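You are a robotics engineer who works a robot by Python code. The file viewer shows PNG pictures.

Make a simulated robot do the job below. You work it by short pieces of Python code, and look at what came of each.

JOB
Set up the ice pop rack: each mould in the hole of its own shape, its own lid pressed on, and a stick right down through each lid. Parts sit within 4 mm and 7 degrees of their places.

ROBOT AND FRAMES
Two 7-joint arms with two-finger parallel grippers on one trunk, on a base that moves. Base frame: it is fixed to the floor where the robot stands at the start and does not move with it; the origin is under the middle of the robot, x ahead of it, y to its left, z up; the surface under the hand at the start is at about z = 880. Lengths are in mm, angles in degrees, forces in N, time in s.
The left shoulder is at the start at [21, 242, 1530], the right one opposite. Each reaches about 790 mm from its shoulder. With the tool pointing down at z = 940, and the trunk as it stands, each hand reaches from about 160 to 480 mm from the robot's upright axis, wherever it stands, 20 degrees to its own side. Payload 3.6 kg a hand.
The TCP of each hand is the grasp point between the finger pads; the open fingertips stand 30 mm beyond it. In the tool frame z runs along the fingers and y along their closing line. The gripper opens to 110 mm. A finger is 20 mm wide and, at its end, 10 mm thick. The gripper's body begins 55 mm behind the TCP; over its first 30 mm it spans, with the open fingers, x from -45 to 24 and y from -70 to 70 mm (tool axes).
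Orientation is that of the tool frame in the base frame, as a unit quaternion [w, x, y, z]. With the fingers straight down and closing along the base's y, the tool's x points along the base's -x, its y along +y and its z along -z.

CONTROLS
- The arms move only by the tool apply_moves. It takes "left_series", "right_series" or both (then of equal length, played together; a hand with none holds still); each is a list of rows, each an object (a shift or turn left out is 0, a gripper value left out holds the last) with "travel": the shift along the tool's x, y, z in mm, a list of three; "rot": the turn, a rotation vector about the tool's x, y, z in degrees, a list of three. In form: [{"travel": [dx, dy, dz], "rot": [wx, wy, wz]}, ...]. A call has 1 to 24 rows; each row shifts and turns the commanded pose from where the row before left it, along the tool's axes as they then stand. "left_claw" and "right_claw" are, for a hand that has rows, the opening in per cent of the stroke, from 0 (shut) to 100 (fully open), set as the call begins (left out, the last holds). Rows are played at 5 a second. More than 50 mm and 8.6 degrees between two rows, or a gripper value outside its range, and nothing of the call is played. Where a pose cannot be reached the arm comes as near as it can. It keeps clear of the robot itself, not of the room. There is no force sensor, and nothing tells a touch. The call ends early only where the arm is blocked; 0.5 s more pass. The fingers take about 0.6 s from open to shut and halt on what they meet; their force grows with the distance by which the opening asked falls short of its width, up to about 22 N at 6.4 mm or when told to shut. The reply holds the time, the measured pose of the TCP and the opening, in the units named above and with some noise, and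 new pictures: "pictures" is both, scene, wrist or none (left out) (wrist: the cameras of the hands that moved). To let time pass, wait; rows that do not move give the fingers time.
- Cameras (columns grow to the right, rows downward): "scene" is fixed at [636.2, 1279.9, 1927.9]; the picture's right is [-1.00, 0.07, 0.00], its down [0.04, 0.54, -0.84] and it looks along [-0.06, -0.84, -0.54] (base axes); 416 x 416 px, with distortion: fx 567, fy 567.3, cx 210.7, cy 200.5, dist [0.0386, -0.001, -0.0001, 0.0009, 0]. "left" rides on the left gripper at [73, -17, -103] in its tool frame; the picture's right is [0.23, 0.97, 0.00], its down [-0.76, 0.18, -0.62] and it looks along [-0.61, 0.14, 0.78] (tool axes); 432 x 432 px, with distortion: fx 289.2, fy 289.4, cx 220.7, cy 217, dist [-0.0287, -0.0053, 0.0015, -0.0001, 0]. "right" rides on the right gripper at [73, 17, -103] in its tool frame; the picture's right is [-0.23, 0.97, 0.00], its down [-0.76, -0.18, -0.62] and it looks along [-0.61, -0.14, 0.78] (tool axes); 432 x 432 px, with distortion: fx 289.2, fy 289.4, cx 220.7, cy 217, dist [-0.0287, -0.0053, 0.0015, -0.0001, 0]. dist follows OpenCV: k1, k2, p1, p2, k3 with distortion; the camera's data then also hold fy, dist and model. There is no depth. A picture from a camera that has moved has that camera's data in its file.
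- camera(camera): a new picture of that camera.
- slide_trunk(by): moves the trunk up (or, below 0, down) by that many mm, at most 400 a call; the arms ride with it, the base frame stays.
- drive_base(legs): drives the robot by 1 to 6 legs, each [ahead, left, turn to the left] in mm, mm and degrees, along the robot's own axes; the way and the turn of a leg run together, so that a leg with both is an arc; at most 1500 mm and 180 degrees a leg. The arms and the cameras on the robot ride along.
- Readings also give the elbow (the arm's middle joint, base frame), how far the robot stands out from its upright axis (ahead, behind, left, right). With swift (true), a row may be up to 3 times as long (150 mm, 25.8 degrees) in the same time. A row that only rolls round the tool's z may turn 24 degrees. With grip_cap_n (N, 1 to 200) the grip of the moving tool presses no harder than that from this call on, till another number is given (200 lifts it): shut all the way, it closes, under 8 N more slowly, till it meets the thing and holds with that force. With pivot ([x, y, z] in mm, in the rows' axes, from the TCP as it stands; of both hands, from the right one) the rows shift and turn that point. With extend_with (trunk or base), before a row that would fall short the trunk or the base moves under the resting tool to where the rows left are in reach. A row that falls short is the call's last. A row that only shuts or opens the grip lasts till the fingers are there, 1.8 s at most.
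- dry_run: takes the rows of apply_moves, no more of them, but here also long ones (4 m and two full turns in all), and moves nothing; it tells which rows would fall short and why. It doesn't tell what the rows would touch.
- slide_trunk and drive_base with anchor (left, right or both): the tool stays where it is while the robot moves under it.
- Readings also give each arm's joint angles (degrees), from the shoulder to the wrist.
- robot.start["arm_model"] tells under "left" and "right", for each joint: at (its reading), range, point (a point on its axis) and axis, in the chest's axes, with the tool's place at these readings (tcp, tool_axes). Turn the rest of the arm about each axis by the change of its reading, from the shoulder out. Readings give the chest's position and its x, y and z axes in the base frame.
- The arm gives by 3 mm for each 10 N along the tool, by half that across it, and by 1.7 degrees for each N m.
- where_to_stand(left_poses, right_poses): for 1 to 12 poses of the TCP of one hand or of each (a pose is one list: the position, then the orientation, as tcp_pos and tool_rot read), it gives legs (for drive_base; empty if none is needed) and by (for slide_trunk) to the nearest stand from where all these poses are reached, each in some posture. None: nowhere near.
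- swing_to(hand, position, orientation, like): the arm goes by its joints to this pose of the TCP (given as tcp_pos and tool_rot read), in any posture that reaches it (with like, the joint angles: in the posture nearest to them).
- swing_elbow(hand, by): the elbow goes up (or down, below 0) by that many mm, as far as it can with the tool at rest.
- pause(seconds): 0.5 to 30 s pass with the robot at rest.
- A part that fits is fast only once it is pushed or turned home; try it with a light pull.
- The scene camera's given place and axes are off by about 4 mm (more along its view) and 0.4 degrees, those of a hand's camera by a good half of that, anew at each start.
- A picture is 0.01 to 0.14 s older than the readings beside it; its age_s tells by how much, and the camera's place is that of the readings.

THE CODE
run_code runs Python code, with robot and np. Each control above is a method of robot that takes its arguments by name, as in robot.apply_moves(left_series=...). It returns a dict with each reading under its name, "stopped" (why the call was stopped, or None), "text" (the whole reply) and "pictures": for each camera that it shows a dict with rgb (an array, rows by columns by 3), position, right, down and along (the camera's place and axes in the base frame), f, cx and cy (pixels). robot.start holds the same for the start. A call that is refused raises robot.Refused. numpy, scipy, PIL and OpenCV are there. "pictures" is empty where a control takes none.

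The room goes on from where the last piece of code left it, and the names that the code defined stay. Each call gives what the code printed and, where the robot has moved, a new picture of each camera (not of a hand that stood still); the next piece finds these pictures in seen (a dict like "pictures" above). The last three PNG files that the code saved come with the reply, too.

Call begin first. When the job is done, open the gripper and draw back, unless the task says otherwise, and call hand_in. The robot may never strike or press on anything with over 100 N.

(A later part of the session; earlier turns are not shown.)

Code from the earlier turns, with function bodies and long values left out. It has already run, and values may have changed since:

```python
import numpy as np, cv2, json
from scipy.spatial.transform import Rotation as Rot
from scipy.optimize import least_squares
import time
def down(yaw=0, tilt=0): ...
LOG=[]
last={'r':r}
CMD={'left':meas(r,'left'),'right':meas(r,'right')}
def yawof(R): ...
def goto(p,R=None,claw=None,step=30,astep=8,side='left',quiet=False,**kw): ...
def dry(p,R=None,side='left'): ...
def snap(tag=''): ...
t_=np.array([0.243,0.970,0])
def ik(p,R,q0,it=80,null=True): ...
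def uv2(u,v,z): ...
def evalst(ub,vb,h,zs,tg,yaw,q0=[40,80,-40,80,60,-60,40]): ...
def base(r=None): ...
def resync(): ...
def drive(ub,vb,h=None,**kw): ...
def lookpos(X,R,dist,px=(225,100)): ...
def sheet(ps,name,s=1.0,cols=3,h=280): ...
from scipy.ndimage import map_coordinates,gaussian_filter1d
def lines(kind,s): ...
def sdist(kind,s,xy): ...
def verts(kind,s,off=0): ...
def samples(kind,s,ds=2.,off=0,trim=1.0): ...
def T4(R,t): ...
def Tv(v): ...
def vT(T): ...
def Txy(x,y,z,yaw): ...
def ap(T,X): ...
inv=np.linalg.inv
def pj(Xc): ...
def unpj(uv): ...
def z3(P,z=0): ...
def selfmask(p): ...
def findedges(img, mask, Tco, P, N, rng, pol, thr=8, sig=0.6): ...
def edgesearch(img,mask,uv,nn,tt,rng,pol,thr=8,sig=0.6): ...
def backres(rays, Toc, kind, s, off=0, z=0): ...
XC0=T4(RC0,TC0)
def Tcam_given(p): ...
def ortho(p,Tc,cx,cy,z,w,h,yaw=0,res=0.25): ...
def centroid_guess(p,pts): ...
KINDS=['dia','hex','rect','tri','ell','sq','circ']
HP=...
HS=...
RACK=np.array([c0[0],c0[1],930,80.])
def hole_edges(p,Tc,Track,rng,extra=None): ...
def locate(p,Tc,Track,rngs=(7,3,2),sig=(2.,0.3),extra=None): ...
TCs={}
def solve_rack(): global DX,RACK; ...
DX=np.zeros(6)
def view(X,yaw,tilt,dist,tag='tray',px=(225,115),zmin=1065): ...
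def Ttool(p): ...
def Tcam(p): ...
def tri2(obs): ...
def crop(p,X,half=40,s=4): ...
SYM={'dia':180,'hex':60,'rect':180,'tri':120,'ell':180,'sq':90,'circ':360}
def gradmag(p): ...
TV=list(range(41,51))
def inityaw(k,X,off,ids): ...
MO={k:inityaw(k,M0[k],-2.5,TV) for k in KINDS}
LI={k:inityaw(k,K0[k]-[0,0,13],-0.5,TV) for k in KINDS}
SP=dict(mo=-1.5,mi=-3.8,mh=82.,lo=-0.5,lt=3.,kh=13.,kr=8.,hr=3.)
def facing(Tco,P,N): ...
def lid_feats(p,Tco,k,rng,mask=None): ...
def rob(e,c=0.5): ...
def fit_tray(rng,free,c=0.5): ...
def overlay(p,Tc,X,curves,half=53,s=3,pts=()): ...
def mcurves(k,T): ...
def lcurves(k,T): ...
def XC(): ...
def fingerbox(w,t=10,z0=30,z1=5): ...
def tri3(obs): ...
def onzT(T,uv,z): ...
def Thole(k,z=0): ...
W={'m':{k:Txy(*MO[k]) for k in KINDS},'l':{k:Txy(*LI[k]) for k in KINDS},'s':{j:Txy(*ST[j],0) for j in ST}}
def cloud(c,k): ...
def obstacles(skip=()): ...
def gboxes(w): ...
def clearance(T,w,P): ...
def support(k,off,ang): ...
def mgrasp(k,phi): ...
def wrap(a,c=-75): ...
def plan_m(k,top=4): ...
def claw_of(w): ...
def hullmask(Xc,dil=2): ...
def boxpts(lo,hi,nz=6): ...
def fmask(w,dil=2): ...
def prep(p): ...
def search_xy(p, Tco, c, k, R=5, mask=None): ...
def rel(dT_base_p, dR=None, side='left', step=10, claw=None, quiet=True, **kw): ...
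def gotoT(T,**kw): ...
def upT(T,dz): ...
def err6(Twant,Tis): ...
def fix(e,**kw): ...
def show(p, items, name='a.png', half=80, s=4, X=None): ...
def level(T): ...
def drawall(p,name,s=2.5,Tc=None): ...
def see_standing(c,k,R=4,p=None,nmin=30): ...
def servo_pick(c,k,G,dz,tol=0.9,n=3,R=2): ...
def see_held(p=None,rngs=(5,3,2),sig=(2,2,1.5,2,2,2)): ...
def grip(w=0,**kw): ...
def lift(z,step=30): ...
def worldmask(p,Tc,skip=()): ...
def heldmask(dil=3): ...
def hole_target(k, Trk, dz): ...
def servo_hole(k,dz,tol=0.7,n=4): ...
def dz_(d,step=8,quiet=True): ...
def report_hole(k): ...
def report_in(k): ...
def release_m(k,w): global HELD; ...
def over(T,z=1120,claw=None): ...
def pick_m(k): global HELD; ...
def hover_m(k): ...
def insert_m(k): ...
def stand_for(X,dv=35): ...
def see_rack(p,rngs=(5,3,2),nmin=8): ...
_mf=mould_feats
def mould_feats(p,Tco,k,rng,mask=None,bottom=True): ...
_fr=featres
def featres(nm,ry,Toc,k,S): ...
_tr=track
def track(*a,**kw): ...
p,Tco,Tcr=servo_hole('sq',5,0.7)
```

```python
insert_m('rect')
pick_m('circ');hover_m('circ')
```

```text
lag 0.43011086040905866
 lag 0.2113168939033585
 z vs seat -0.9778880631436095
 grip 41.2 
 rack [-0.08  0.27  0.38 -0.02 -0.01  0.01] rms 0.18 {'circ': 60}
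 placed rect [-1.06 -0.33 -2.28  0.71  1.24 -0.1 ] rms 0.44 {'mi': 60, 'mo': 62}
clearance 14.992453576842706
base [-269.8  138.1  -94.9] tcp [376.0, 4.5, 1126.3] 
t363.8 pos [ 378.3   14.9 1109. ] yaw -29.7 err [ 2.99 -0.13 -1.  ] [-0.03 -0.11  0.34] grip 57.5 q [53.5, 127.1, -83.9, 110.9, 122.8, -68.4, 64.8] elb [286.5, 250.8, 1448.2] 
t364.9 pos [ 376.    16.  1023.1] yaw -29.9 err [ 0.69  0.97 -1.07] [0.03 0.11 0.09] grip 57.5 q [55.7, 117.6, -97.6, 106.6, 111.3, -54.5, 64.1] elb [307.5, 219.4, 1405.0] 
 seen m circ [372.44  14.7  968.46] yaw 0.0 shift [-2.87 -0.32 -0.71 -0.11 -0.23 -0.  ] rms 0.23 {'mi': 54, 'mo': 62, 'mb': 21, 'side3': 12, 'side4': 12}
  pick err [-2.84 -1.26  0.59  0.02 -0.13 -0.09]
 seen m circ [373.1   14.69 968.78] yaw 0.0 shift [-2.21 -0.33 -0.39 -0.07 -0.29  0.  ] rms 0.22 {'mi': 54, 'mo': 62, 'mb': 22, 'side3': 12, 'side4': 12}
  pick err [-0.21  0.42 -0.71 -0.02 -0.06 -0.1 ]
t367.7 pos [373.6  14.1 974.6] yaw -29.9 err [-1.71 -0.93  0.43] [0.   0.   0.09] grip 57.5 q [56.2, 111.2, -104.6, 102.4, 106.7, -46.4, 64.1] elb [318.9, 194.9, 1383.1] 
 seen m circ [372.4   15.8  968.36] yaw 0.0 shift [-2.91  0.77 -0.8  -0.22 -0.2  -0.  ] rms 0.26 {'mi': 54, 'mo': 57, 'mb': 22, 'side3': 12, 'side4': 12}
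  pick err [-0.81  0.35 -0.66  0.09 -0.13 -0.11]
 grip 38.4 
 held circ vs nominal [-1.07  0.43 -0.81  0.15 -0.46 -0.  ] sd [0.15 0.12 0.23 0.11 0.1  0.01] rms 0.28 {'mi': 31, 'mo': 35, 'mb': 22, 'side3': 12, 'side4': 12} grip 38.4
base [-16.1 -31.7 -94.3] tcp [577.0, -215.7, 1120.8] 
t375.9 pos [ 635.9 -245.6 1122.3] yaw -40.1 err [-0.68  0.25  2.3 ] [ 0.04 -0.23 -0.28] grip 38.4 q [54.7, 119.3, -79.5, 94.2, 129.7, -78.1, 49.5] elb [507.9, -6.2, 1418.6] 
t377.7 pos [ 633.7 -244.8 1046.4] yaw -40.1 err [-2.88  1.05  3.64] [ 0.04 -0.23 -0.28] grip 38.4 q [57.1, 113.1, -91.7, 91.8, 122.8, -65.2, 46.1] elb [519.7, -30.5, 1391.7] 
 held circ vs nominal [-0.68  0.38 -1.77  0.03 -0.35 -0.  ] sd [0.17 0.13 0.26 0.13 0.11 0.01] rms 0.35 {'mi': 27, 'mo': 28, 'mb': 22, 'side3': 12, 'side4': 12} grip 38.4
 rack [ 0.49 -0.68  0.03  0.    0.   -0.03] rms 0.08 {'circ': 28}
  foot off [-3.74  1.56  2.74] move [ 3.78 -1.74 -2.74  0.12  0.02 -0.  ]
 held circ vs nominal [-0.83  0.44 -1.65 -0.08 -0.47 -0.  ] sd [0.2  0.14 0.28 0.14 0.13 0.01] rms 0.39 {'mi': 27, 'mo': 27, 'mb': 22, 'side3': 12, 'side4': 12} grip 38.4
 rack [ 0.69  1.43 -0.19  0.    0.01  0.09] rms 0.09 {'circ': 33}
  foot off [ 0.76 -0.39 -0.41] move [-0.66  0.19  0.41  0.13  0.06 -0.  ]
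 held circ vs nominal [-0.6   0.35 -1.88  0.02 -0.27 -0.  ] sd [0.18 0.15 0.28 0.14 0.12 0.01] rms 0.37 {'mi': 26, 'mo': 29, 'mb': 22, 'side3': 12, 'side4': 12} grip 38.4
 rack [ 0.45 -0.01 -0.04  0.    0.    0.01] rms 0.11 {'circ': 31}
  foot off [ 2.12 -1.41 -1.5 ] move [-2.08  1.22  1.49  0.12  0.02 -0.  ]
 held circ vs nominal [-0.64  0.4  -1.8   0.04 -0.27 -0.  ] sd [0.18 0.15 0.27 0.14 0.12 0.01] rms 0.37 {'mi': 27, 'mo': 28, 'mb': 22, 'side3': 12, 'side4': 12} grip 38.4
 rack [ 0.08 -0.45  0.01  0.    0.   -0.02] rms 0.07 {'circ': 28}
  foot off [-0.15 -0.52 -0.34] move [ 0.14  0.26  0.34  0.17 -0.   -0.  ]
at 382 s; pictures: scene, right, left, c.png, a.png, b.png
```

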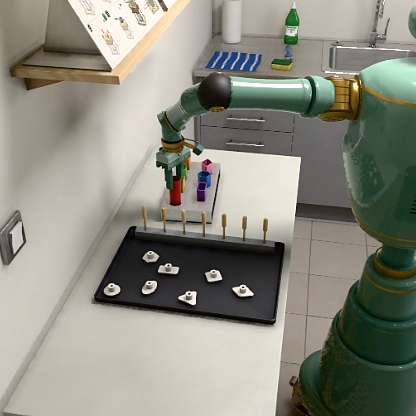

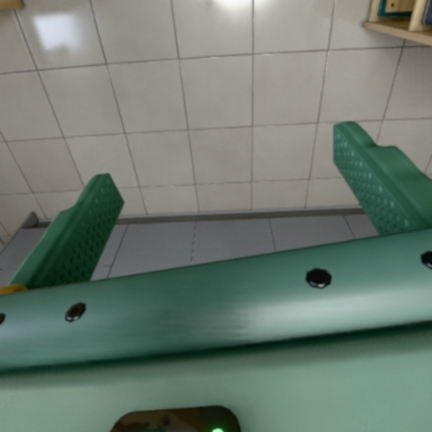

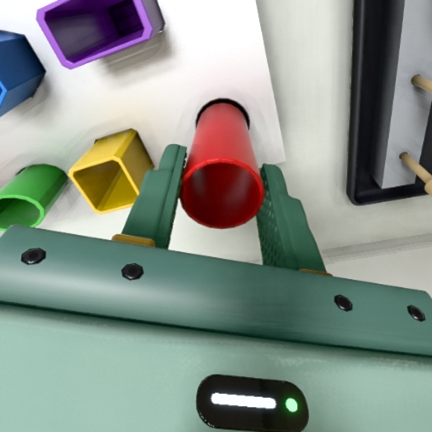

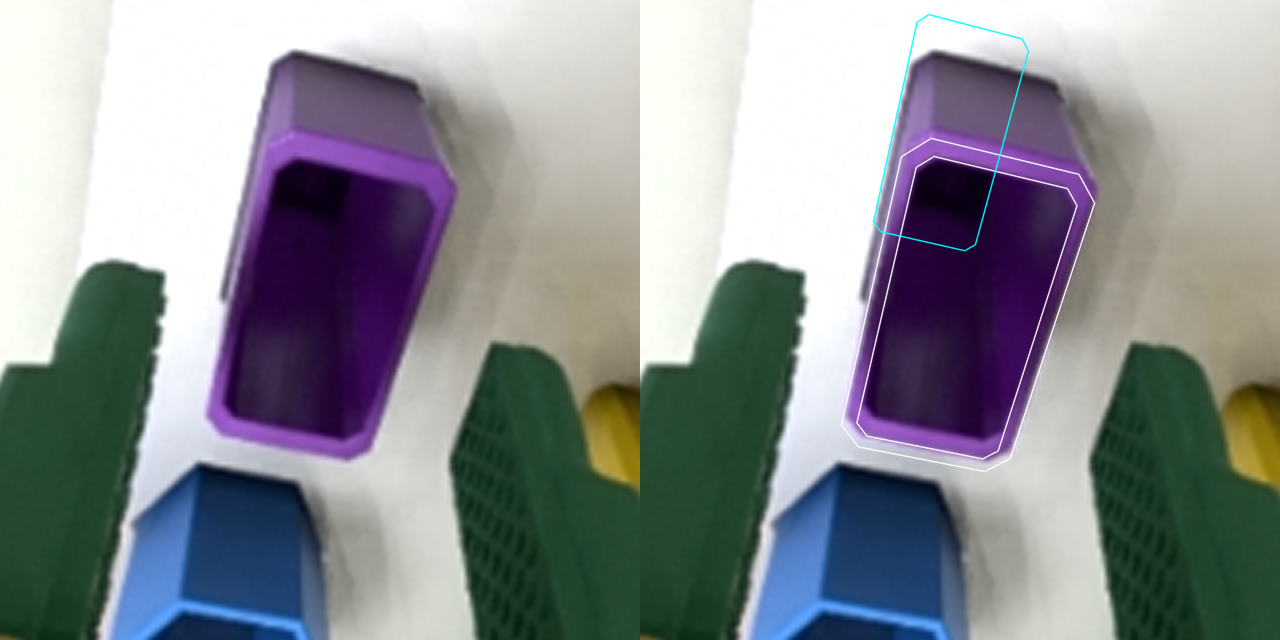

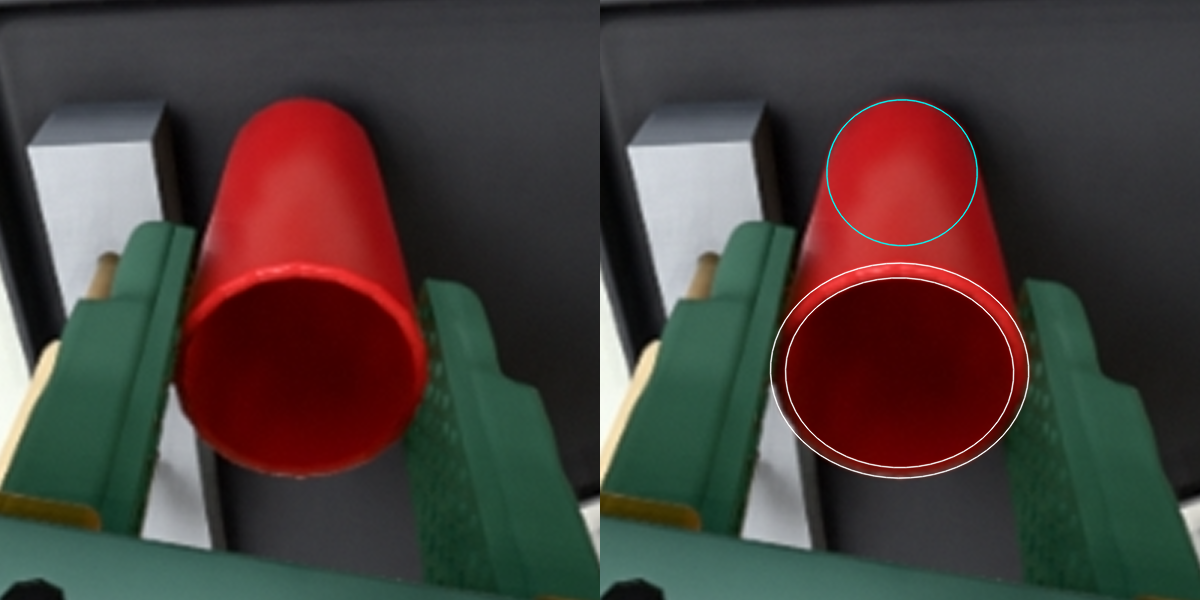

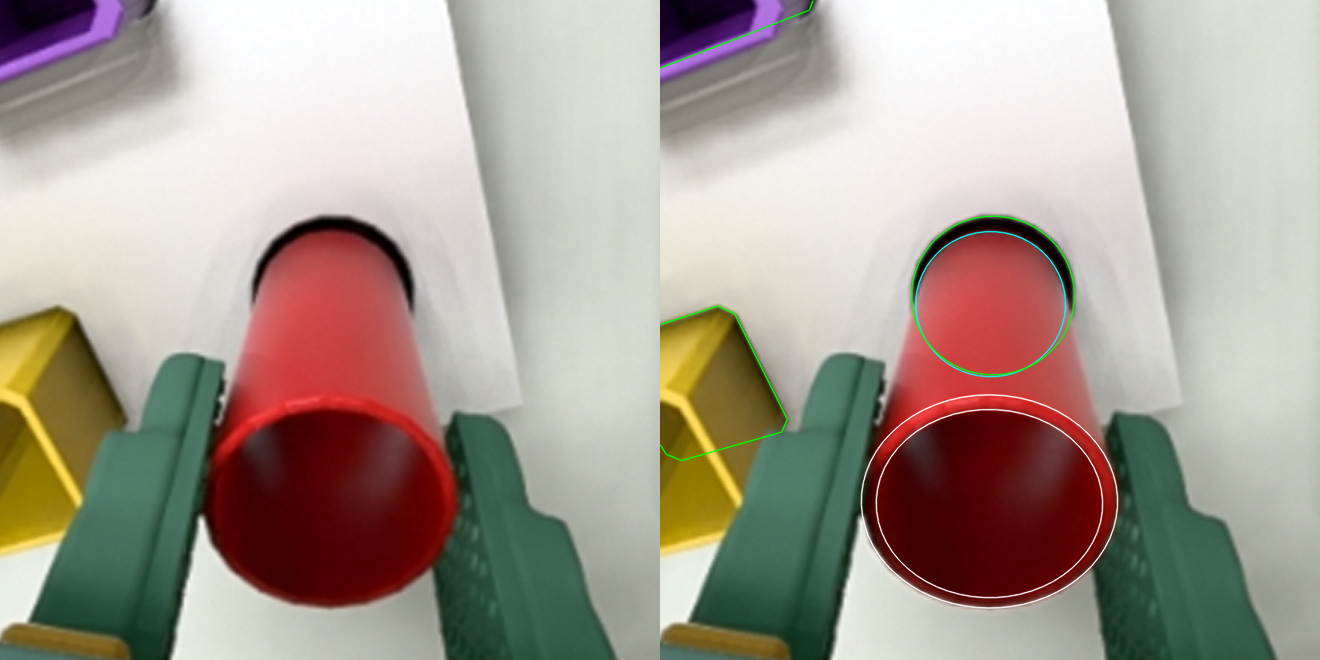

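```python
insert_m('circ')
lift(1110);drive(-22,-160)
rv=[]
RK2=np.array([RACK[0],RACK[1],970.])
for X,yaw,tilt,dist in [(RK2+t_*55,-27,-15,225),(RK2-t_*55,-27,-15,225),(RK2-t_*50,-100,-8,215),(RK2+t_*50,-100,-8,215),(RK2,-180,-5,240),(RK2,-60,-5,240),(RK2+t_*30,50,-5,230)]:
    q=view(X,yaw,tilt,dist,'rims',zmin=1035)
    if q is not None: rv.append(q)
sheet(rv,'a.png')
```

```text
lag -1.5069782817818123
 lag 0.19593640400262302
 z vs seat -0.011322615525727997
 grip 52.6 
 rack [0. 0. 0. 0. 0. 0.] rms 9.00 {}
 placed circ [-0.14  0.55 -0.41 -0.06 -0.3   0.  ] rms 0.26 {'mi': 54, 'mo': 58}
base [ -16.8 -161.1  -94.5] tcp [601.0, -370.5, 1111.4] 
t393.3 pos [ 613.3 -317.1 1076.5] yaw -27.2 err [-2.26 -0.74  0.85] [-0.27  0.19 -0.13] grip 52.6 q [53.3, 113.0, -90.4, 77.7, 147.1, -85.7, 46.9] elb [480.0, -158.2, 1399.0] 
t395.1 pos [ 587.9 -421.3 1075.9] yaw -27.2 err [-0.93  1.76  0.25] [-0.18  0.05 -0.15] grip 52.6 q [49.6, 100.5, -74.5, 72.4, 143.8, -94.7, 62.9] elb [489.5, -213.6, 1366.3] 
t397.9 pos [ 556.5 -417.8 1068.8] yaw -100.3 err [-2.22  2.32  0.01] [-0.01  0.07 -0.33] grip 52.6 q [56.9, 105.4, -80.2, 93.9, 120.6, -86.1, 7.9] elb [489.3, -186.5, 1377.4] 
t399.7 pos [ 579.6 -320.9 1067.4] yaw -100.0 err [-3.42  2.22 -1.39] [-0.    0.21  0.01] grip 52.6 q [59.8, 119.0, -92.3, 100.3, 118.7, -75.6, -4.7] elb [474.0, -125.2, 1405.8] 
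t402.8 pos [ 569.  -346.5 1093.2] yaw 179.7 err [ 0.81  2.1  -0.67] [-0.1   0.07 -0.35] grip 52.6 q [74.5, 122.9, -93.5, 107.1, 112.0, -80.6, -77.7] elb [467.0, -90.0, 1383.9] 
t406.8 pos [ 577.3 -360.7 1093.6] yaw -60.1 err [ 0.63  1.71 -0.27] [ 0.14  0.21 -0.05] grip 52.6 q [51.7, 117.0, -81.3, 96.0, 129.5, -77.4, 31.9] elb [476.5, -141.9, 1418.2] 
t410.6 pos [ 591.5 -316.6 1084.5] yaw 50.2 err [-1.73  1.57  0.31] [0.13 0.12 0.2 ] grip 52.6 q [33.2, 124.4, -85.9, 96.9, 146.1, -49.9, 110.6] elb [456.1, -149.7, 1468.3]
at 411 s; pictures: scene, right, left, c.png, a.png
```

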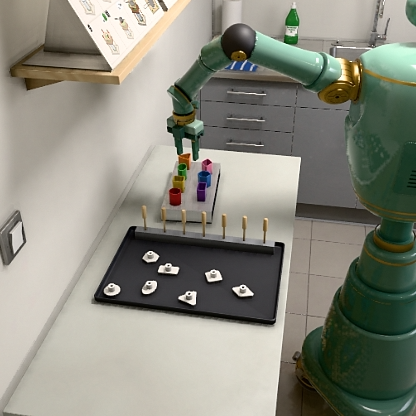

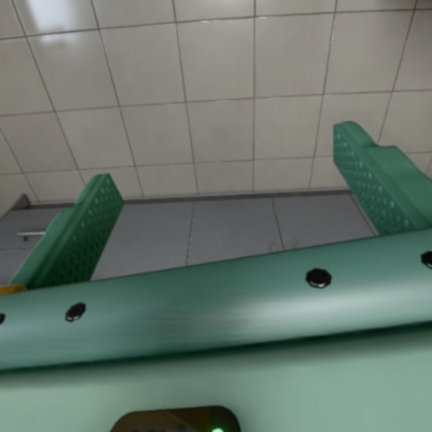

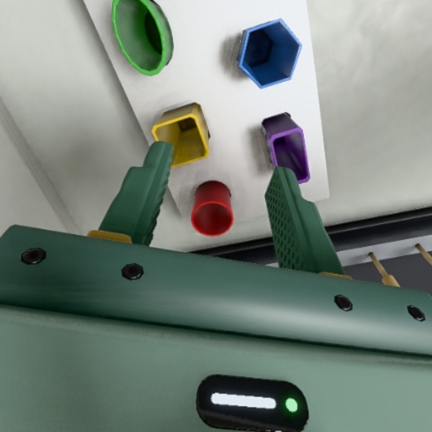

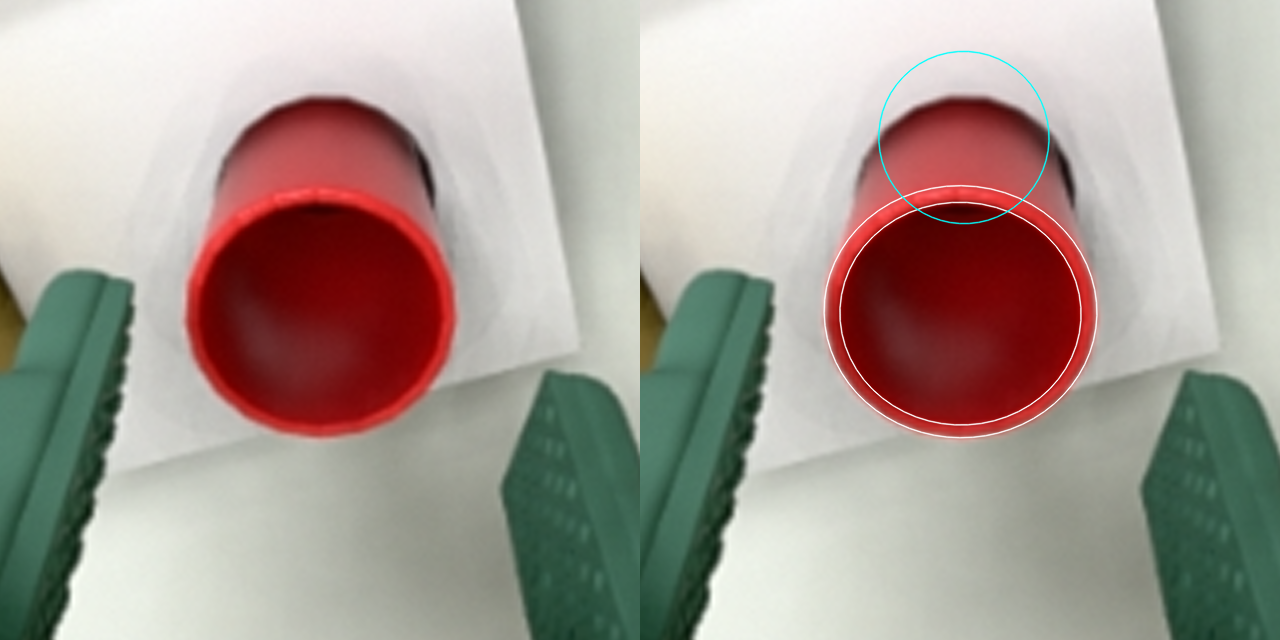

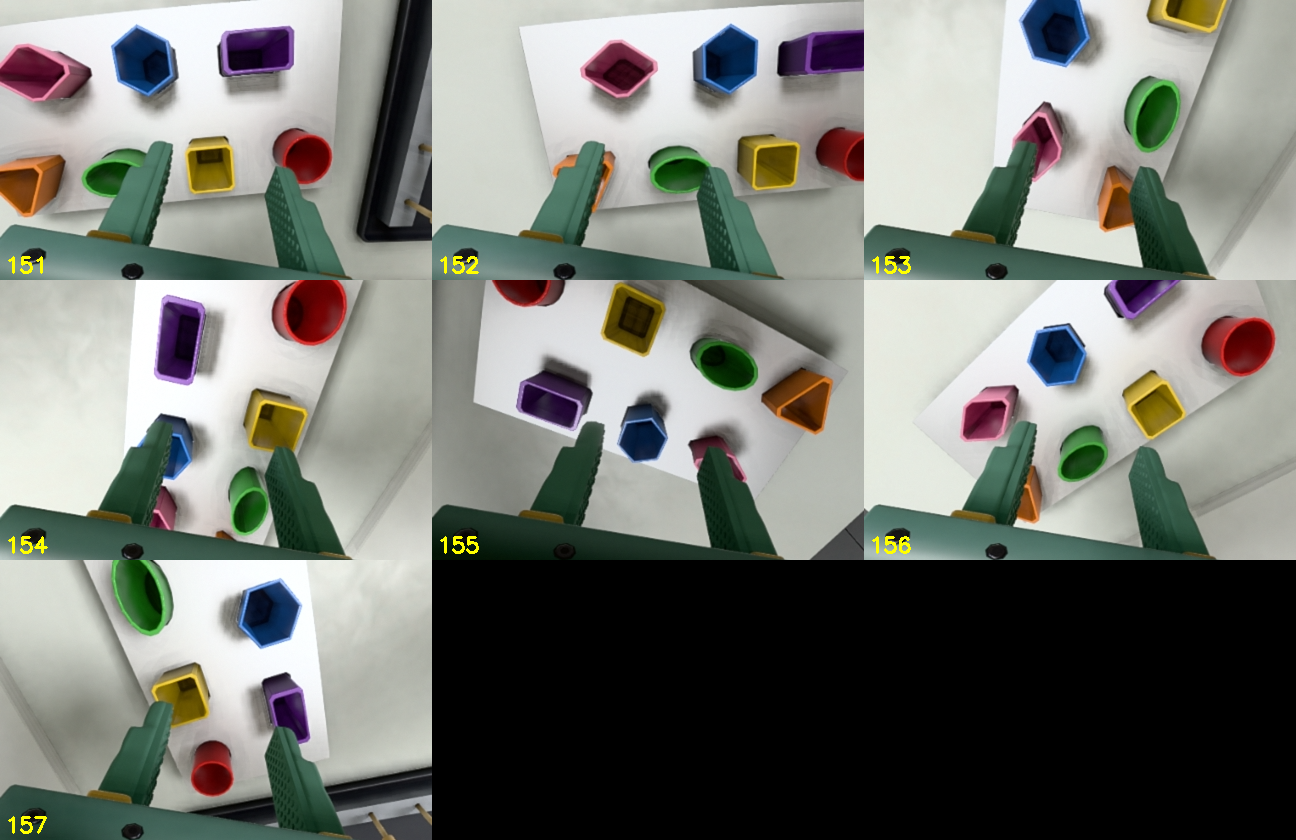

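```python
def offs(k,o):
    s=np.array(HS[k],float).copy();s[:3]+=o;return s
SH={(nm,k):offs(k,SP[o]) for k in KINDS for nm,o in (('mi','mi'),('mo','mo'),('l','lo'))}
def rim_feats(p,Tco,k,rng,mask=None):
    prep(p);mask=p['mask'] if mask is None else mask;out=[]
    rim=p['f3'].sum(2)/2;sat=p['f3'].max(2)-p['f3'].min(2);mc=lambda im,q:map_coordinates(im,[q[:,1],q[:,0]],order=1,mode='nearest')
    P,N=samples(k,SH['mi',k],2);uv,ok,n=findedges(rim,mask,Tco,z3(P),z3(N),rng,1,5,0.4)
    if ok.sum()>4: out.append(('mi',unpj(uv[ok]),uv[ok]))
    P,N=samples(k,SH['mo',k],2);uv,ok,n=findedges(rim,mask,Tco,z3(P),z3(N),rng,-1,5,0.4)
    q=pj(ap(Tco,z3(P+N*2.2)));q0=pj(ap(Tco,z3(P-N*1.1)))
    br=(mc(rim,q)>mc(rim,q0)-25)&(mc(sat,q)<0.5*mc(sat,q0))
    uv2_,ok2,_=findedges(p['f3'],mask,Tco,z3(P),z3(N),rng,0,10,0.4);uv[br]=uv2_[br];ok[br]=ok2[br]
    if ok.sum()>4: out.append(('mo',unpj(uv[ok]),uv[ok]))
    return out
def lid_feats(p,Tco,k,rng,mask=None):
    prep(p);mask=p['mask'] if mask is None else mask;out=[]
    P,N=samples(k,SH['l',k],2);fc=facing(Tco,P,N)>0;w=p['f3'].min(2)
    km=hullmask(ap(Tco,np.vstack([z3(verts('circ',[SP['kr']]),h) for h in (0,SP['kh'])])),1)
    uv,ok,n=findedges(w,mask|km,Tco,np.c_[P,-SP['lt']*fc],z3(N),rng,-1,8)
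    for nm,sel in (('lt',ok&~fc),('lb',ok&fc)):
        if sel.sum()>2: out.append((nm,unpj(uv[sel]),uv[sel]))
    P,N=samples('circ',[SP['hr']],1);uv,ok,n=findedges(w,mask,Tco,z3(P,SP['kh']),z3(N),min(rng,2),1,3,0.4)
    if ok.sum()>10: out.append(('kh',unpj(uv[ok]),uv[ok]))
    return out
def featres(nm,ry,Toc,k,S,SHs=None):
    SHs=SHs or SH
    if nm in('mi','mo'): return backres(ry,Toc,k,SHs[nm,k])
    if nm=='lt': return backres(ry,Toc,k,SHs['l',k])
    if nm=='lb': return backres(ry,Toc,k,SHs['l',k],0,-S['lt'])
    return _fr(nm,ry,Toc,k,S)
def BA(objs,obs,shfree,spfree,rng,c=0.6,fitdx=False,iters=3):
    # objs: {name:(cls,kind,[x,y,z,yaw])} ; obs: {image id:[names]}
    global DX
    names=list(objs);ids=list(obs);FN={'m':rim_feats,'l':lid_feats}
    F={i:[(n,f) for n in obs[i] for f in FN[objs[n][0]](LOG[i],inv(TCs[i])@Txy(*objs[n][2]),objs[n][1],rng)] for i in ids}
    G={i:Ttool(LOG[i])@XC0 for i in ids}
    g0=np.concatenate([objs[n][2] for n in names]+[SH[s] for s in shfree]+[[SP[s] for s in spfree],DX]);ng=len(g0)
    v0=np.array([vT(inv(G[i]@Tv(DX))@TCs[i]) for i in ids])
    def un(g):
        o=4*len(names);sh=dict(SH)
        for s in shfree: sh[s]=g[o:o+len(SH[s])];o+=len(SH[s])
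        S=dict(SP);S.update(zip(spfree,g[o:o+len(spfree)]));return {n:inv(Txy(*g[4*j:4*j+4])) for j,n in enumerate(names)},sh,S,Tv(g[-6:])
    def fi(U,v,i):
        To,sh,S,D=U;T=G[i]@D@Tv(v)
        return np.concatenate([v[:3]/0.7,v[3:]/0.07]+[rob(featres(nm,ry,To[n]@T,objs[n][1],S,sh),c) for n,(nm,ry,_) in F[i]])
    pw=np.r_[np.full(ng-6,0.1),([1,1,1,6,6,6] if fitdx else [1e3]*6)]
    def f(g,v):
        U=un(g);return np.concatenate([fi(U,v[j],i) for j,i in enumerate(ids)]+[(g-g0)*pw])
    g=g0.copy();v=v0.copy();U=un(g);cs=np.r_[0,np.cumsum([len(fi(U,v[j],i)) for j,i in enumerate(ids)])]
    for it in range(iters):
        r0=f(g,v);J=np.zeros((len(r0),ng+v.size));U=un(g)
        for a in range(ng):
            gg=g.copy();gg[a]+=1e-3;J[:,a]=(f(gg,v)-r0)/1e-3
        for j,i in enumerate(ids):
            for a in range(6):
                vv=v[j].copy();vv[a]+=1e-3;J[cs[j]:cs[j+1],ng+6*j+a]=(fi(U,vv,i)-r0[cs[j]:cs[j+1]])/1e-3
        d=np.linalg.solve(J.T@J,-J.T@r0)
        for al in (1,0.5,0.25,0):
            if (f(g+al*d[:ng],v+al*d[ng:].reshape(-1,6))**2).sum()<=(r0**2).sum(): break
        g=g+al*d[:ng];v=v+al*d[ng:].reshape(-1,6)
    To,sh,S,D=un(g);SH.update({s:sh[s].copy() for s in shfree});SP.update(S);DX=g[-6:].copy()
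    for j,n in enumerate(names): objs[n]=(objs[n][0],objs[n][1],g[4*j:4*j+4].copy())
    for j,i in enumerate(ids): TCs[i]=G[i]@D@Tv(v[j])
    print('rms %.3f'%np.sqrt((f(g,v)**2).mean()),'DX',DX,'v sd',v.std(0),'mean',v.mean(0))
def p4(T): return np.r_[T[:3,3],np.degrees(np.arctan2(T[1,0],T[0,0]))]
objs={}
for k in KINDS: objs['r'+k]=('m',k,p4(W['m'][k]));objs['t'+k]=('m',k,MO[k].copy());objs['l'+k]=('l',k,LI[k].copy())
obs={i:['t'+k for k in KINDS]+['l'+k for k in KINDS] for i in TV}
for q in rv: obs[q['id']]=['r'+k for k in KINDS];TCs[q['id']]=Tcam(q)
t0=time.time()
BA(objs,obs,[],[],3,1.0);BA(objs,obs,list(SH),['lt','kh','hr'],2,0.6,True);BA(objs,obs,list(SH),['lt','kh','hr'],2,0.5,True)
for k in KINDS: print(k,'rack',objs['r'+k][2],vT(inv(W['m'][k])@Txy(*objs['r'+k][2]))[[0,1,2,5]],'trayz',objs['t'+k][2][2].round(1),'lid',objs['l'+k][2],'\n    hole',HS[k],'mo',SH['mo',k],'mi',SH['mi',k],'lid',SH['l',k])
print(SP,time.time()-t0)
```

```text
rms 0.787 DX [ 0.08 -0.48 -2.39 -0.09 -0.18 -0.04] v sd [0.63 0.83 0.5  0.05 0.06 0.05] mean [ 0.07  0.41  0.24  0.02  0.   -0.  ]
rms 0.348 DX [ 0.13  0.49 -2.61  0.02 -0.16 -0.09] v sd [0.4  0.37 0.47 0.04 0.03 0.05] mean [ 0.    0.03 -0.01  0.    0.   -0.  ]
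rms 0.317 DX [ 0.11  0.74 -2.89  0.04 -0.15 -0.11] v sd [0.39 0.36 0.46 0.04 0.03 0.04] mean [-0.    0.01 -0.01  0.    0.   -0.  ]
dia rack [ 524.35 -424.1   971.39  -99.84] [ 1.38  0.71 -0.55  0.31] trayz 968.3 lid [464.57 144.29 892.23 150.57] 
    hole [25.84 17.41 16.63 55.94] mo [26.93 18.18 17.45 55.94] mi [23.57 15.95 15.24 55.87] lid [29.36 20.04 19.17 55.88]
hex rack [ 537.64 -346.98  971.65   20.34] [ 0.11 -0.81 -0.3   0.24] trayz 968.3 lid [713.03 -18.07 892.23  38.34] 
    hole [18.68] mo [19.43] mi [17.45] lid [21.24]
rect rack [ 550.77 -268.02  971.63   80.48] [ 1.88  0.   -0.32  0.24] trayz 968.0 lid [662.23  41.3  892.39 167.69] 
    hole [24.44 13.13 24.47] mo [25.01 13.33 25.02] mi [21.37 11.52 21.36] lid [28.04 15.18 28.02]
tri rack [ 595.94 -474.56  971.34   50.26] [ 0.19 -0.14 -0.61  0.22] trayz 968.3 lid [608.32 160.4  892.35  54.9 ] 
    hole [15.33 24.89] mo [16.11 26.06] mi [13.88 22.54] lid [17.74 28.62]
ell rack [ 610.51 -397.68  971.36   79.89] [ 0.69 -1.44 -0.59 -0.19] trayz 967.9 lid [713.36 111.5  892.33  61.91] 
    hole [24.73 14.79] mo [25.78 15.6 ] mi [22.26 13.39] lid [28.4  17.11]
sq rack [ 623.69 -322.03  971.53   -9.75] [ 1.51 -0.09 -0.42  0.17] trayz 968.2 lid [537.97  77.09 892.42 101.04] 
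    hole [17.72 22.96] mo [18.57 24.11] mi [16.46 21.35] lid [20.21 26.07]
circ rack [ 636.27 -245.2   971.87   -9.85] [ 0.7   0.18 -0.08 -0.  ] trayz 968.2 lid [813.42 115.42 892.5    0.  ] 
    hole [19.1] mo [19.79] mi [17.81] lid [21.6]
{'mo': np.float64(0.6766585413337287), 'mi': np.float64(-1.6094813052932375), 'mh': np.float64(83.15026727735568), 'lo': np.float64(2.3214603305682386), 'lt': np.float64(1.3673182632263314), 'kh': np.float64(13.570113584695406), 'kr': 8.7, 'hr': np.float64(3.0768547537997954), 'mb': np.float64(-1.8452469019466033)} 35.14036417007446
at 411 s; pictures: none, as the robot has not moved
```

```python
for k in KINDS: W['m'][k]=Txy(*objs['r'+k][2]);W['l'][k]=Txy(*objs['l'+k][2])
RACK[2]-=0.4;SP['mh']=85.
LIDDED=set()
def locate_w(p,items,mask=None,rngs=(4,2),sig=(1.5,1.5,1.0,0.08,0.08,0.12),verbose=False):
    # camera pose from known static things; correction expressed in base axes about the camera
    prep(p);Tc=Tcam(p);v=np.zeros(6);sig=np.array(sig);FN={'m':rim_feats,'l':lid_feats}
    def cam(v):
        T=Tc.copy();T[:3,3]+=v[:3];T[:3,:3]=Rot.from_rotvec(np.radians(v[3:])).as_matrix()@Tc[:3,:3];return T
    for rng in rngs:
        F=[(c,k,f) for c,k in items for f in FN[c](p,inv(cam(v))@W[c][k],k,rng,mask)]
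        o=least_squares(lambda v:np.concatenate([rob(featres(f[0],f[1],inv(W[c][k])@cam(v),k,SP),max(.5,rng/4)) for c,k,f in F]+[v/sig]),v);v=o.x
    if verbose: print(' loc',v,'rms %.2f'%(0.6*np.sqrt((o.fun[:-6]**2).mean())),len(o.fun))
    return cam(v)
grip(110)
P0=uv2(650,-200,1060);goto(P0,down(-60))
def truth():
    p=snap('exp');return (locate_w(p,[('m',k) for k in KINDS])@inv(XC()))[:3,3],p
def raw(d,n=1,zeros=0):
    p0,R=CMD['left'];rows=[{'travel':[float(x) for x in R.T@np.array(d,float)/n]}]*n+[{'travel':[0,0,0]}]*zeros
    r=robot.apply_moves(left_series=rows);last['r']=r;CMD['left']=(p0+d,R)
def rep(tag):
    X,p=truth();print(tag,'true-cmd',X-CMD['left'][0],'read-true',Ttool(p)[:3,3]-X,'t',last['r']['time'])
rep('start')
for tag,d,n,z in [('zeros',[0,0,0],1,6),('-20',[0,0,-20],2,0),('zeros',[0,0,0],1,6),('+20',[0,0,20],2,0),('-20z',[0,0,-20],2,6),('+20z',[0,0,20],2,6),('-20slow',[0,0,-20],20,0),('+20slow',[0,0,20],20,0)]+[('-2',[0,0,-2],1,0)]*6+[('-2x4',[0,0,-2],4,0)]*5:
    raw(d,n,z);rep(tag)
```

```text
grip 110.2 
t415.1 pos [ 581.7 -349.7 1057.9] yaw -60.1 err [-0.2   2.25 -2.1 ] [-0.07  0.57 -0.1 ] grip 110.2 q [54.9, 117.3, -90.6, 97.8, 122.3, -63.7, 27.1] elb [476.9, -135.6, 1413.1] 
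start true-cmd [-1.49  2.02 -0.46] read-true [ 0.39  0.   -0.61] t 415.6
zeros true-cmd [-1.47  2.05 -0.44] read-true [ 0.39  0.03 -0.62] t 417.6
-20 true-cmd [-1.01  1.34  0.05] read-true [ 1.1  -0.65  0.05] t 419.0
zeros true-cmd [-0.94  1.33  0.06] read-true [ 1.1  -0.64  0.1 ] t 420.9
+20 true-cmd [-1.44  2.18 -1.35] read-true [-0.39  0.12  0.15] t 422.3
-20z true-cmd [ 0.12  0.9  -1.09] read-true [ 0.43 -0.34 -0.35] t 424.4
+20z true-cmd [-0.48  1.22 -0.  ] read-true [ 0.2  -0.4   0.47] t 426.6
-20slow true-cmd [-1.31  1.82  0.07] read-true [ 0.5  -0.91 -0.2 ] t 431.5
+20slow true-cmd [-1.1   1.6  -0.11] read-true [ 0.03 -0.1  -0.86] t 436.5
-2 true-cmd [-1.15  1.31 -0.6 ] read-true [ 0.53 -0.59  0.02] t 437.4
-2 true-cmd [-0.93  1.96  0.11] read-true [-0.07 -0.86 -0.  ] t 438.4
-2 true-cmd [-0.86  2.74 -0.33] read-true [ 0.74 -0.14 -0.11] t 439.4
-2 true-cmd [-0.91  2.19 -0.52] read-true [ 0.59 -0.35  0.08] t 440.6
-2 true-cmd [-0.96  1.83  0.09] read-true [ 0.14 -0.25  0.38] t 441.5
-2 true-cmd [-0.74  2.63  0.75] read-true [ 0.5  -0.19  0.28] t 442.4
-2x4 true-cmd [-1.51  1.75  0.49] read-true [-0.09 -0.05  0.07] t 444.0
-2x4 true-cmd [-2.07  2.22  0.69] read-true [ 0.71 -0.8   0.23] t 445.5
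-2x4 true-cmd [-1.93  1.53 -0.16] read-true [ 0.44 -1.22  0.54] t 447.0
-2x4 true-cmd [-1.43  1.81  0.62] read-true [ 1.22  0.02 -0.01] t 448.8
-2x4 true-cmd [-1.05  2.29 -0.24] read-true [-0.45 -0.56 -0.47] t 450.2
at 450 s; pictures: scene, left
```

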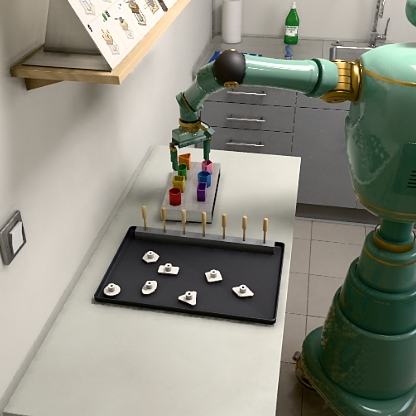

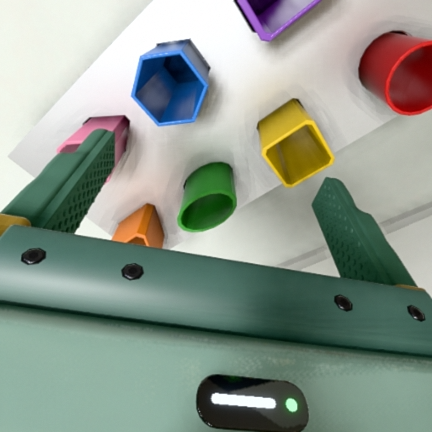

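```python
def polar(p,Tco,r,pol,img,rng=2):
    P,N=samples('circ',[r],0.7);uv,ok,n=findedges(img,p['mask'],Tco,z3(P),z3(N),rng,pol,5,0.4)
    T=inv(Tco);ry=unpj(uv[ok])@T[:3,:3].T;xy=T[:2,3]+ry[:,:2]*(-T[2,3]/ry[:,2])[:,None]
    return np.arctan2(xy[:,1],xy[:,0]),np.linalg.norm(xy,axis=1)
def harm(data,tag):
    out=[]
    for m_ in range(10,33,2):
        z=[]
        for a,r in data:
            if len(a)<60: continue
            B=np.c_[np.ones_like(a),np.cos(a),np.sin(a),np.cos(2*a),np.sin(2*a),np.cos(m_*a),np.sin(m_*a)];c=np.linalg.lstsq(B,r,rcond=None)[0];z.append(c[5]+1j*c[6])
        z=np.mean(z);out.append((m_,round(abs(z),3),round(np.degrees(np.angle(z))/m_,1)))
    print(tag,sorted([(int(a),float(b),float(c)) for a,b,c in out],key=lambda x:-x[1])[:3])
harm([polar(prep(LOG[i]),inv(TCs[i])@Txy(*Thole('circ')[:3,3],0),19.1,1,LOG[i]['g']) for i in (29,30,35,38,40)],'hole')
Tm=Txy(*W['m']['circ'][:3,3],0)
harm([polar(prep(LOG[i]),inv(TCs[i])@Tm,17.8,1,LOG[i]['f3'].sum(2)/2) for i in (151,154,156,157)],'mould')
harm([polar(prep(LOG[i]),inv(TCs[i])@W['l']['circ'],21.6,-1,LOG[i]['f3'].min(2)) for i in (41,44)],'lid')
```

```text
hole [(20, 0.059, -0.7), (14, 0.015, 2.9), (16, 0.014, -4.1)]
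mould [(12, 0.067, -8.8), (20, 0.044, -4.5), (26, 0.028, 0.2)]
lid [(20, 0.054, -7.5), (16, 0.023, 2.2), (22, 0.023, -5.8)]
at 450 s; pictures: none, as the robot has not moved
```

```python
W['l']['circ']=Txy(*W['l']['circ'][:3,3],-7.5);W['m']['circ']=Txy(*W['m']['circ'][:3,3],-3.5)
LT=2.5
def lgrasp(phi): return T4(down(phi-90),[0,0,31.8])
LPH={'circ':np.arange(0,360,18),'hex':np.arange(0,360,30),'rect':[0,90,180,270],'sq':[0,90,180,270],'ell':[0,90,180,270],'dia':[0,90,180,270],'tri':np.arange(0,360,30)}
def plan_l(k,top=3):
    P=obstacles([('l',k)]);out=[]
    for phi in LPH[k]:
        G=lgrasp(phi);T1=W['l'][k]@G;y1=wrap(yawof(T1[:3,:3]));c1=clearance(T1,36,P)
        for n in np.arange(0,360,SYM[k] if k!='circ' else 18):
            T2=W['m'][k]@Txy(0,0,LT,n)@G;y2=wrap(yawof(T2[:3,:3]))
            sc=min(c1,20)-(max(0,abs(y1+60)-50)+max(0,abs(y2+60)-50))*0.15-abs(y1-y2)*0.005
            out.append((round(float(sc),1),int(phi),int(n),round(y1),round(y2),round(float(c1),1)))
    out.sort(reverse=True);return out[:top]
for k in KINDS: print(k,plan_l(k))
def mcurves(k,T): return [(ap(T,z3(verts(k,SH['mo',k]))),(255,255,255)),(ap(T,z3(verts(k,SH['mi',k]))),(255,255,255))]
def lcurves(k,T): return [(ap(T,z3(verts(k,SH['l',k]))),(255,0,0)),(ap(T,z3(verts('circ',[SP['kr']]),SP['kh'])),(0,0,255)),(ap(T,z3(verts('circ',[SP['hr']]),SP['kh'])),(255,0,255))]
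mould_feats=lambda p,T,k,rng,mask=None,bottom=False:rim_feats(p,T,k,rng,mask)
def search_xy(p,Tco,c,k,R=5,mask=None):
    prep(p);best=(-1e9,);mk=p['mask'] if mask is None else mask
    img=cv2.GaussianBlur(p['f3'].sum(2)/2 if c=='m' else p['f3'].min(2),(0,0),0.8)
    P,N=samples(k,SH['mi' if c=='m' else 'l',k],2);sg=-1 if c=='m' else 1
    for dx in np.arange(-R,R+.1,0.7):
        for dy in np.arange(-R,R+.1,0.7):
            S=[pj(ap(Tco,z3(P+N*o+[dx,dy]))) for o in (-0.9,0.9)]
            I=[map_coordinates(img,[u[:,1],u[:,0]],order=1,mode='nearest') for u in S]
            ok=map_coordinates(mk,[S[0][:,1],S[0][:,0]],order=0,cval=1)==0
            s=np.clip(sg*(I[0]-I[1]),-20,80)[ok].sum()
            if s>best[0]: best=(s,dx,dy)
    return Tco@Txy(best[1],best[2],0,0)
LPLAN={k:plan_l(k)[0][1:3] for k in KINDS}
k='sq';G=lgrasp(LPLAN[k][0]);Tg=W['l'][k]@G
lift(1120);stand_for(Tg[:3,3]);over(Tg,1080,claw_of(38));gotoT(upT(Tg,35))
p,Tco=servo_pick('l',k,G,35,1.5,R=4);show(p,[('l',k,Tco)],half=64,s=5);print(dry(Tg[:3,3]))
```

```text
dia [(19.6, 270, 180, -29, -100, 61.5), (18.0, 180, 0, -119, -10, 44.4), (9.0, 0, 180, 61, -10, 44.4)]
hex [(19.9, 330, 0, -82, -100, 24.3), (19.8, 330, 60, -82, -40, 24.3), (19.5, 300, 60, -112, -70, 22.2)]
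rect [(19.6, 270, 0, -12, -100, 30.6), (19.5, 180, 180, -102, -10, 26.9), (7.6, 180, 0, -102, -190, 26.9)]
tri [(20.0, 330, 0, -65, -70, 53.0), (20.0, 300, 0, -95, -100, 61.1), (20.0, 0, 0, -35, -40, 53.5)]
ell [(19.9, 0, 0, -28, -10, 37.1), (18.7, 270, 0, -118, -100, 49.7), (8.4, 90, 180, 62, -100, 49.7)]
sq [(19.9, 270, 90, -79, -100, 50.4), (19.6, 270, 180, -79, -10, 50.4), (16.7, 0, 90, 11, -10, 34.8)]
circ [(20.0, 72, 0, -26, -22, 63.0), (20.0, 54, 0, -44, -40, 55.9), (20.0, 36, 0, -62, -58, 51.4)]
base [-124.8  242.7  -95.5] tcp [574.7, 55.2, 1116.3] 
t455.2 pos [ 537.8   77.1 1080.8] yaw -79.0 err [-0.17  0.01  0.8 ] [-0.48 -0.05 -0.  ] grip 70.0 q [57.2, 125.2, -90.5, 110.2, 117.8, -64.5, 15.9] elb [454.4, 309.7, 1430.5] 
t456.7 pos [536.8  76.4 961. ] yaw -79.1 err [-1.17 -0.69  1.78] [-0.25  0.06 -0.17] grip 37.9 q [58.6, 110.3, -108.9, 100.5, 106.3, -44.0, 13.6] elb [485.3, 249.7, 1377.7] 
 seen l sq [537.89  76.94 891.06] yaw 101.1 shift [-0.07 -0.15 -1.36  0.06  0.02  0.07] rms 0.26 {'lt': 45, 'lb': 20, 'kh': 19}
  pick err [ 0.67  0.13 -2.63  0.28 -0.03 -0.04]
 seen l sq [537.73  76.77 891.58] yaw 101.1 shift [-0.24 -0.31 -0.84  0.03  0.02  0.02] rms 0.28 {'lt': 44, 'lb': 20, 'kh': 19}
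  pick err [-0.26 -0.43  0.29 -0.29 -0.    0.02]
every row is in reach
at 458 s; pictures: scene, right, left, a.png
```

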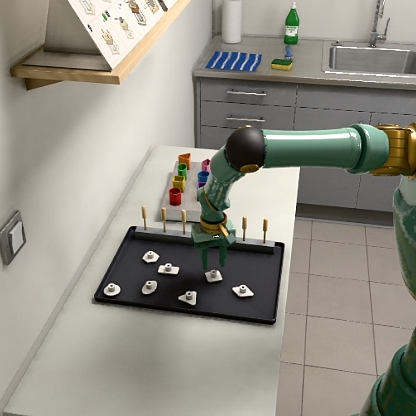

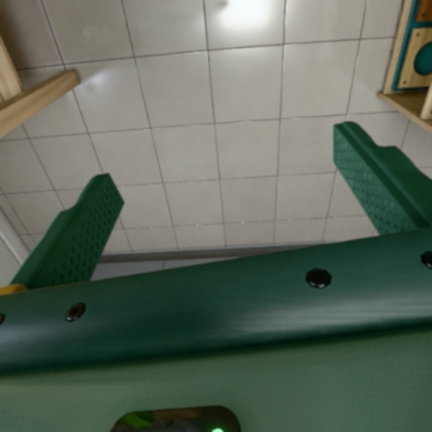

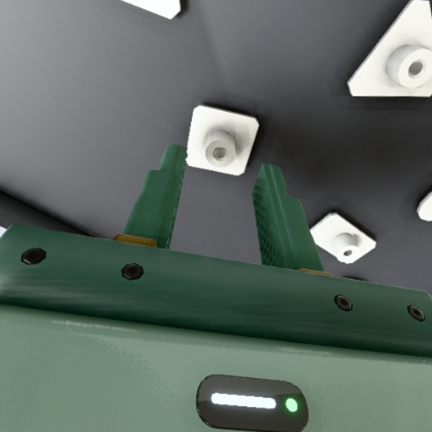

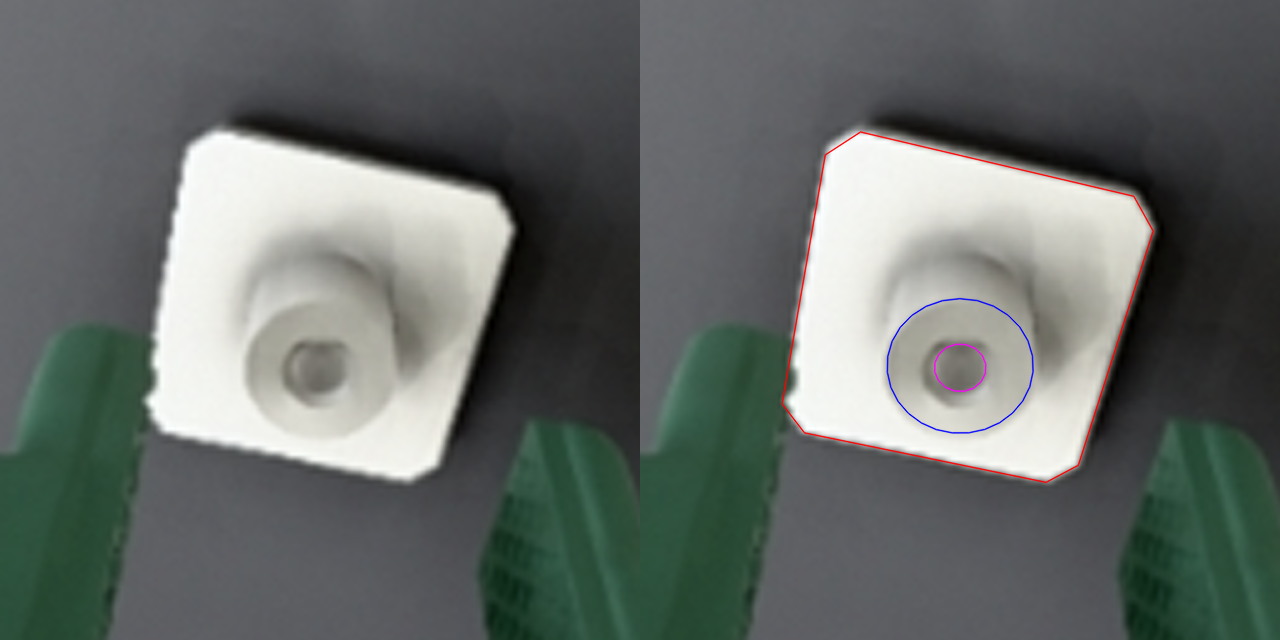

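```python
SP['kr']=9.0
def lid_feats(p,Tco,k,rng,mask=None):
    prep(p);mask=p['mask'] if mask is None else mask;out=[]
    P,N=samples(k,SH['l',k],2);fc=facing(Tco,P,N)>0;w=p['f3'].min(2)
    km=hullmask(ap(Tco,np.vstack([z3(verts('circ',[SP['kr']]),h) for h in (0,SP['kh'])])),1)
    uv,ok,n=findedges(w,mask|km,Tco,np.c_[P,-SP['lt']*fc],z3(N),rng,-1,8)
    for nm,sel in (('lt',ok&~fc),('lb',ok&fc)):
        if sel.sum()>2: out.append((nm,unpj(uv[sel]),uv[sel]))
    return out
def see_standing(c,k,R=4,p=None,nmin=20):
    p=p or snap(c+k);Tc=Tcam(p);T0=inv(Tc)@W[c][k]
    if R: T0=search_xy(p,T0,c,k,R)
    Tco,i=track(p,T0,c,k,[3,3,0.35,0.1,0.1,0.01 if k=='circ' else 3],(3,2,2))
    Tw=Tc@Tco;print(' seen',c,k,'shift',err6(Tw,W[c][k]),'rms %.2f'%i['rms'],i['n'])
    if not(sum(i['n'].values())>=nmin and i['rms']<0.55):
        show(p,[(c,k,Tco)]);raise RuntimeError('bad fit')
    return p,Tco,Tw
def servo_pick(c,k,G,dz,tol=0.9,n=3,R=2,gain=0.75):
    for it in range(n):
        p,Tco,Tw=see_standing(c,k,R);Tw=level(Tw)
        if k=='circ': Tw[:3,:3]=W[c][k][:3,:3]
        e=err6(upT(Tw@G,dz),Ttool(p));print('  pick err',e)
        if np.abs(e[:3]).max()<tol and np.abs(e[3:]).max()<0.8: break
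        fix(e*gain)
    return p,Tco
gotoT(upT(Tg,5),step=10);servo_pick('l',k,G,5,1.0)
gotoT(Tg,step=5);p,Tco=servo_pick('l',k,G,0,0.9)
grip(0,grip_cap_n=200);HELD=dict(c='l',k=k,T=XC()@Tco,T0=inv(G));del W['l'][k]
print('before',vT(inv(HELD['T0'])@HELD['T']))
dz_(20,7);p,T=see_held(sig=(1.5,1.5,0.6,0.7,0.7,2));show(p,[('l',k,T)],half=64,s=5);
```

```text
t459.4 pos [538.8  76.8 928.2] yaw -79.0 err [ 0.83 -0.29 -1.02] [ 0.32  0.03 -0.  ] grip 37.9 q [57.8, 104.8, -113.4, 95.7, 106.3, -38.0, 11.7] elb [484.5, 227.5, 1361.6] 
 seen l sq shift [-0.17  0.18 -0.33  0.02  0.01  0.51] rms 0.29 {'lt': 21, 'lb': 20}
  pick err [-1.2  -0.43  0.56 -0.23 -0.07  0.51]
 seen l sq shift [ 0.79  0.26 -0.5   0.03  0.01  0.57] rms 0.34 {'lt': 22, 'lb': 20}
  pick err [-1.25  0.76  0.23  0.27  0.01  0.06]
 seen l sq shift [-0.38 -0.65 -0.38  0.03  0.01  0.51] rms 0.31 {'lt': 22, 'lb': 20}
  pick err [ 0.63 -0.19 -0.49 -0.27  0.01  0.05]
t462.8 pos [537.9  77.8 925. ] yaw -78.6 err [-0.07  0.71  0.78] [ 0.25 -0.06  0.41] grip 37.9 q [57.4, 104.2, -113.6, 95.6, 105.8, -37.2, 12.6] elb [484.5, 225.5, 1358.3] 
 seen l sq shift [-0.12  0.59 -0.29  0.02  0.01  0.52] rms 0.34 {'lt': 19, 'lb': 20}
  pick err [ 0.31 -0.19 -0.39 -0.29 -0.04 -0.03]
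 grip 17.0 
before [-0.41 -0.25 -0.38  0.02  0.28 -0.03]
 held sq vs nominal [-0.1  -0.26 -0.56  0.06  0.34 -0.19] sd [0.22 0.18 0.51 0.68 0.69 0.55] rms 0.13 {'lt': 6, 'lb': 20} grip 17.0
at 465 s; pictures: scene, left, a.png
```

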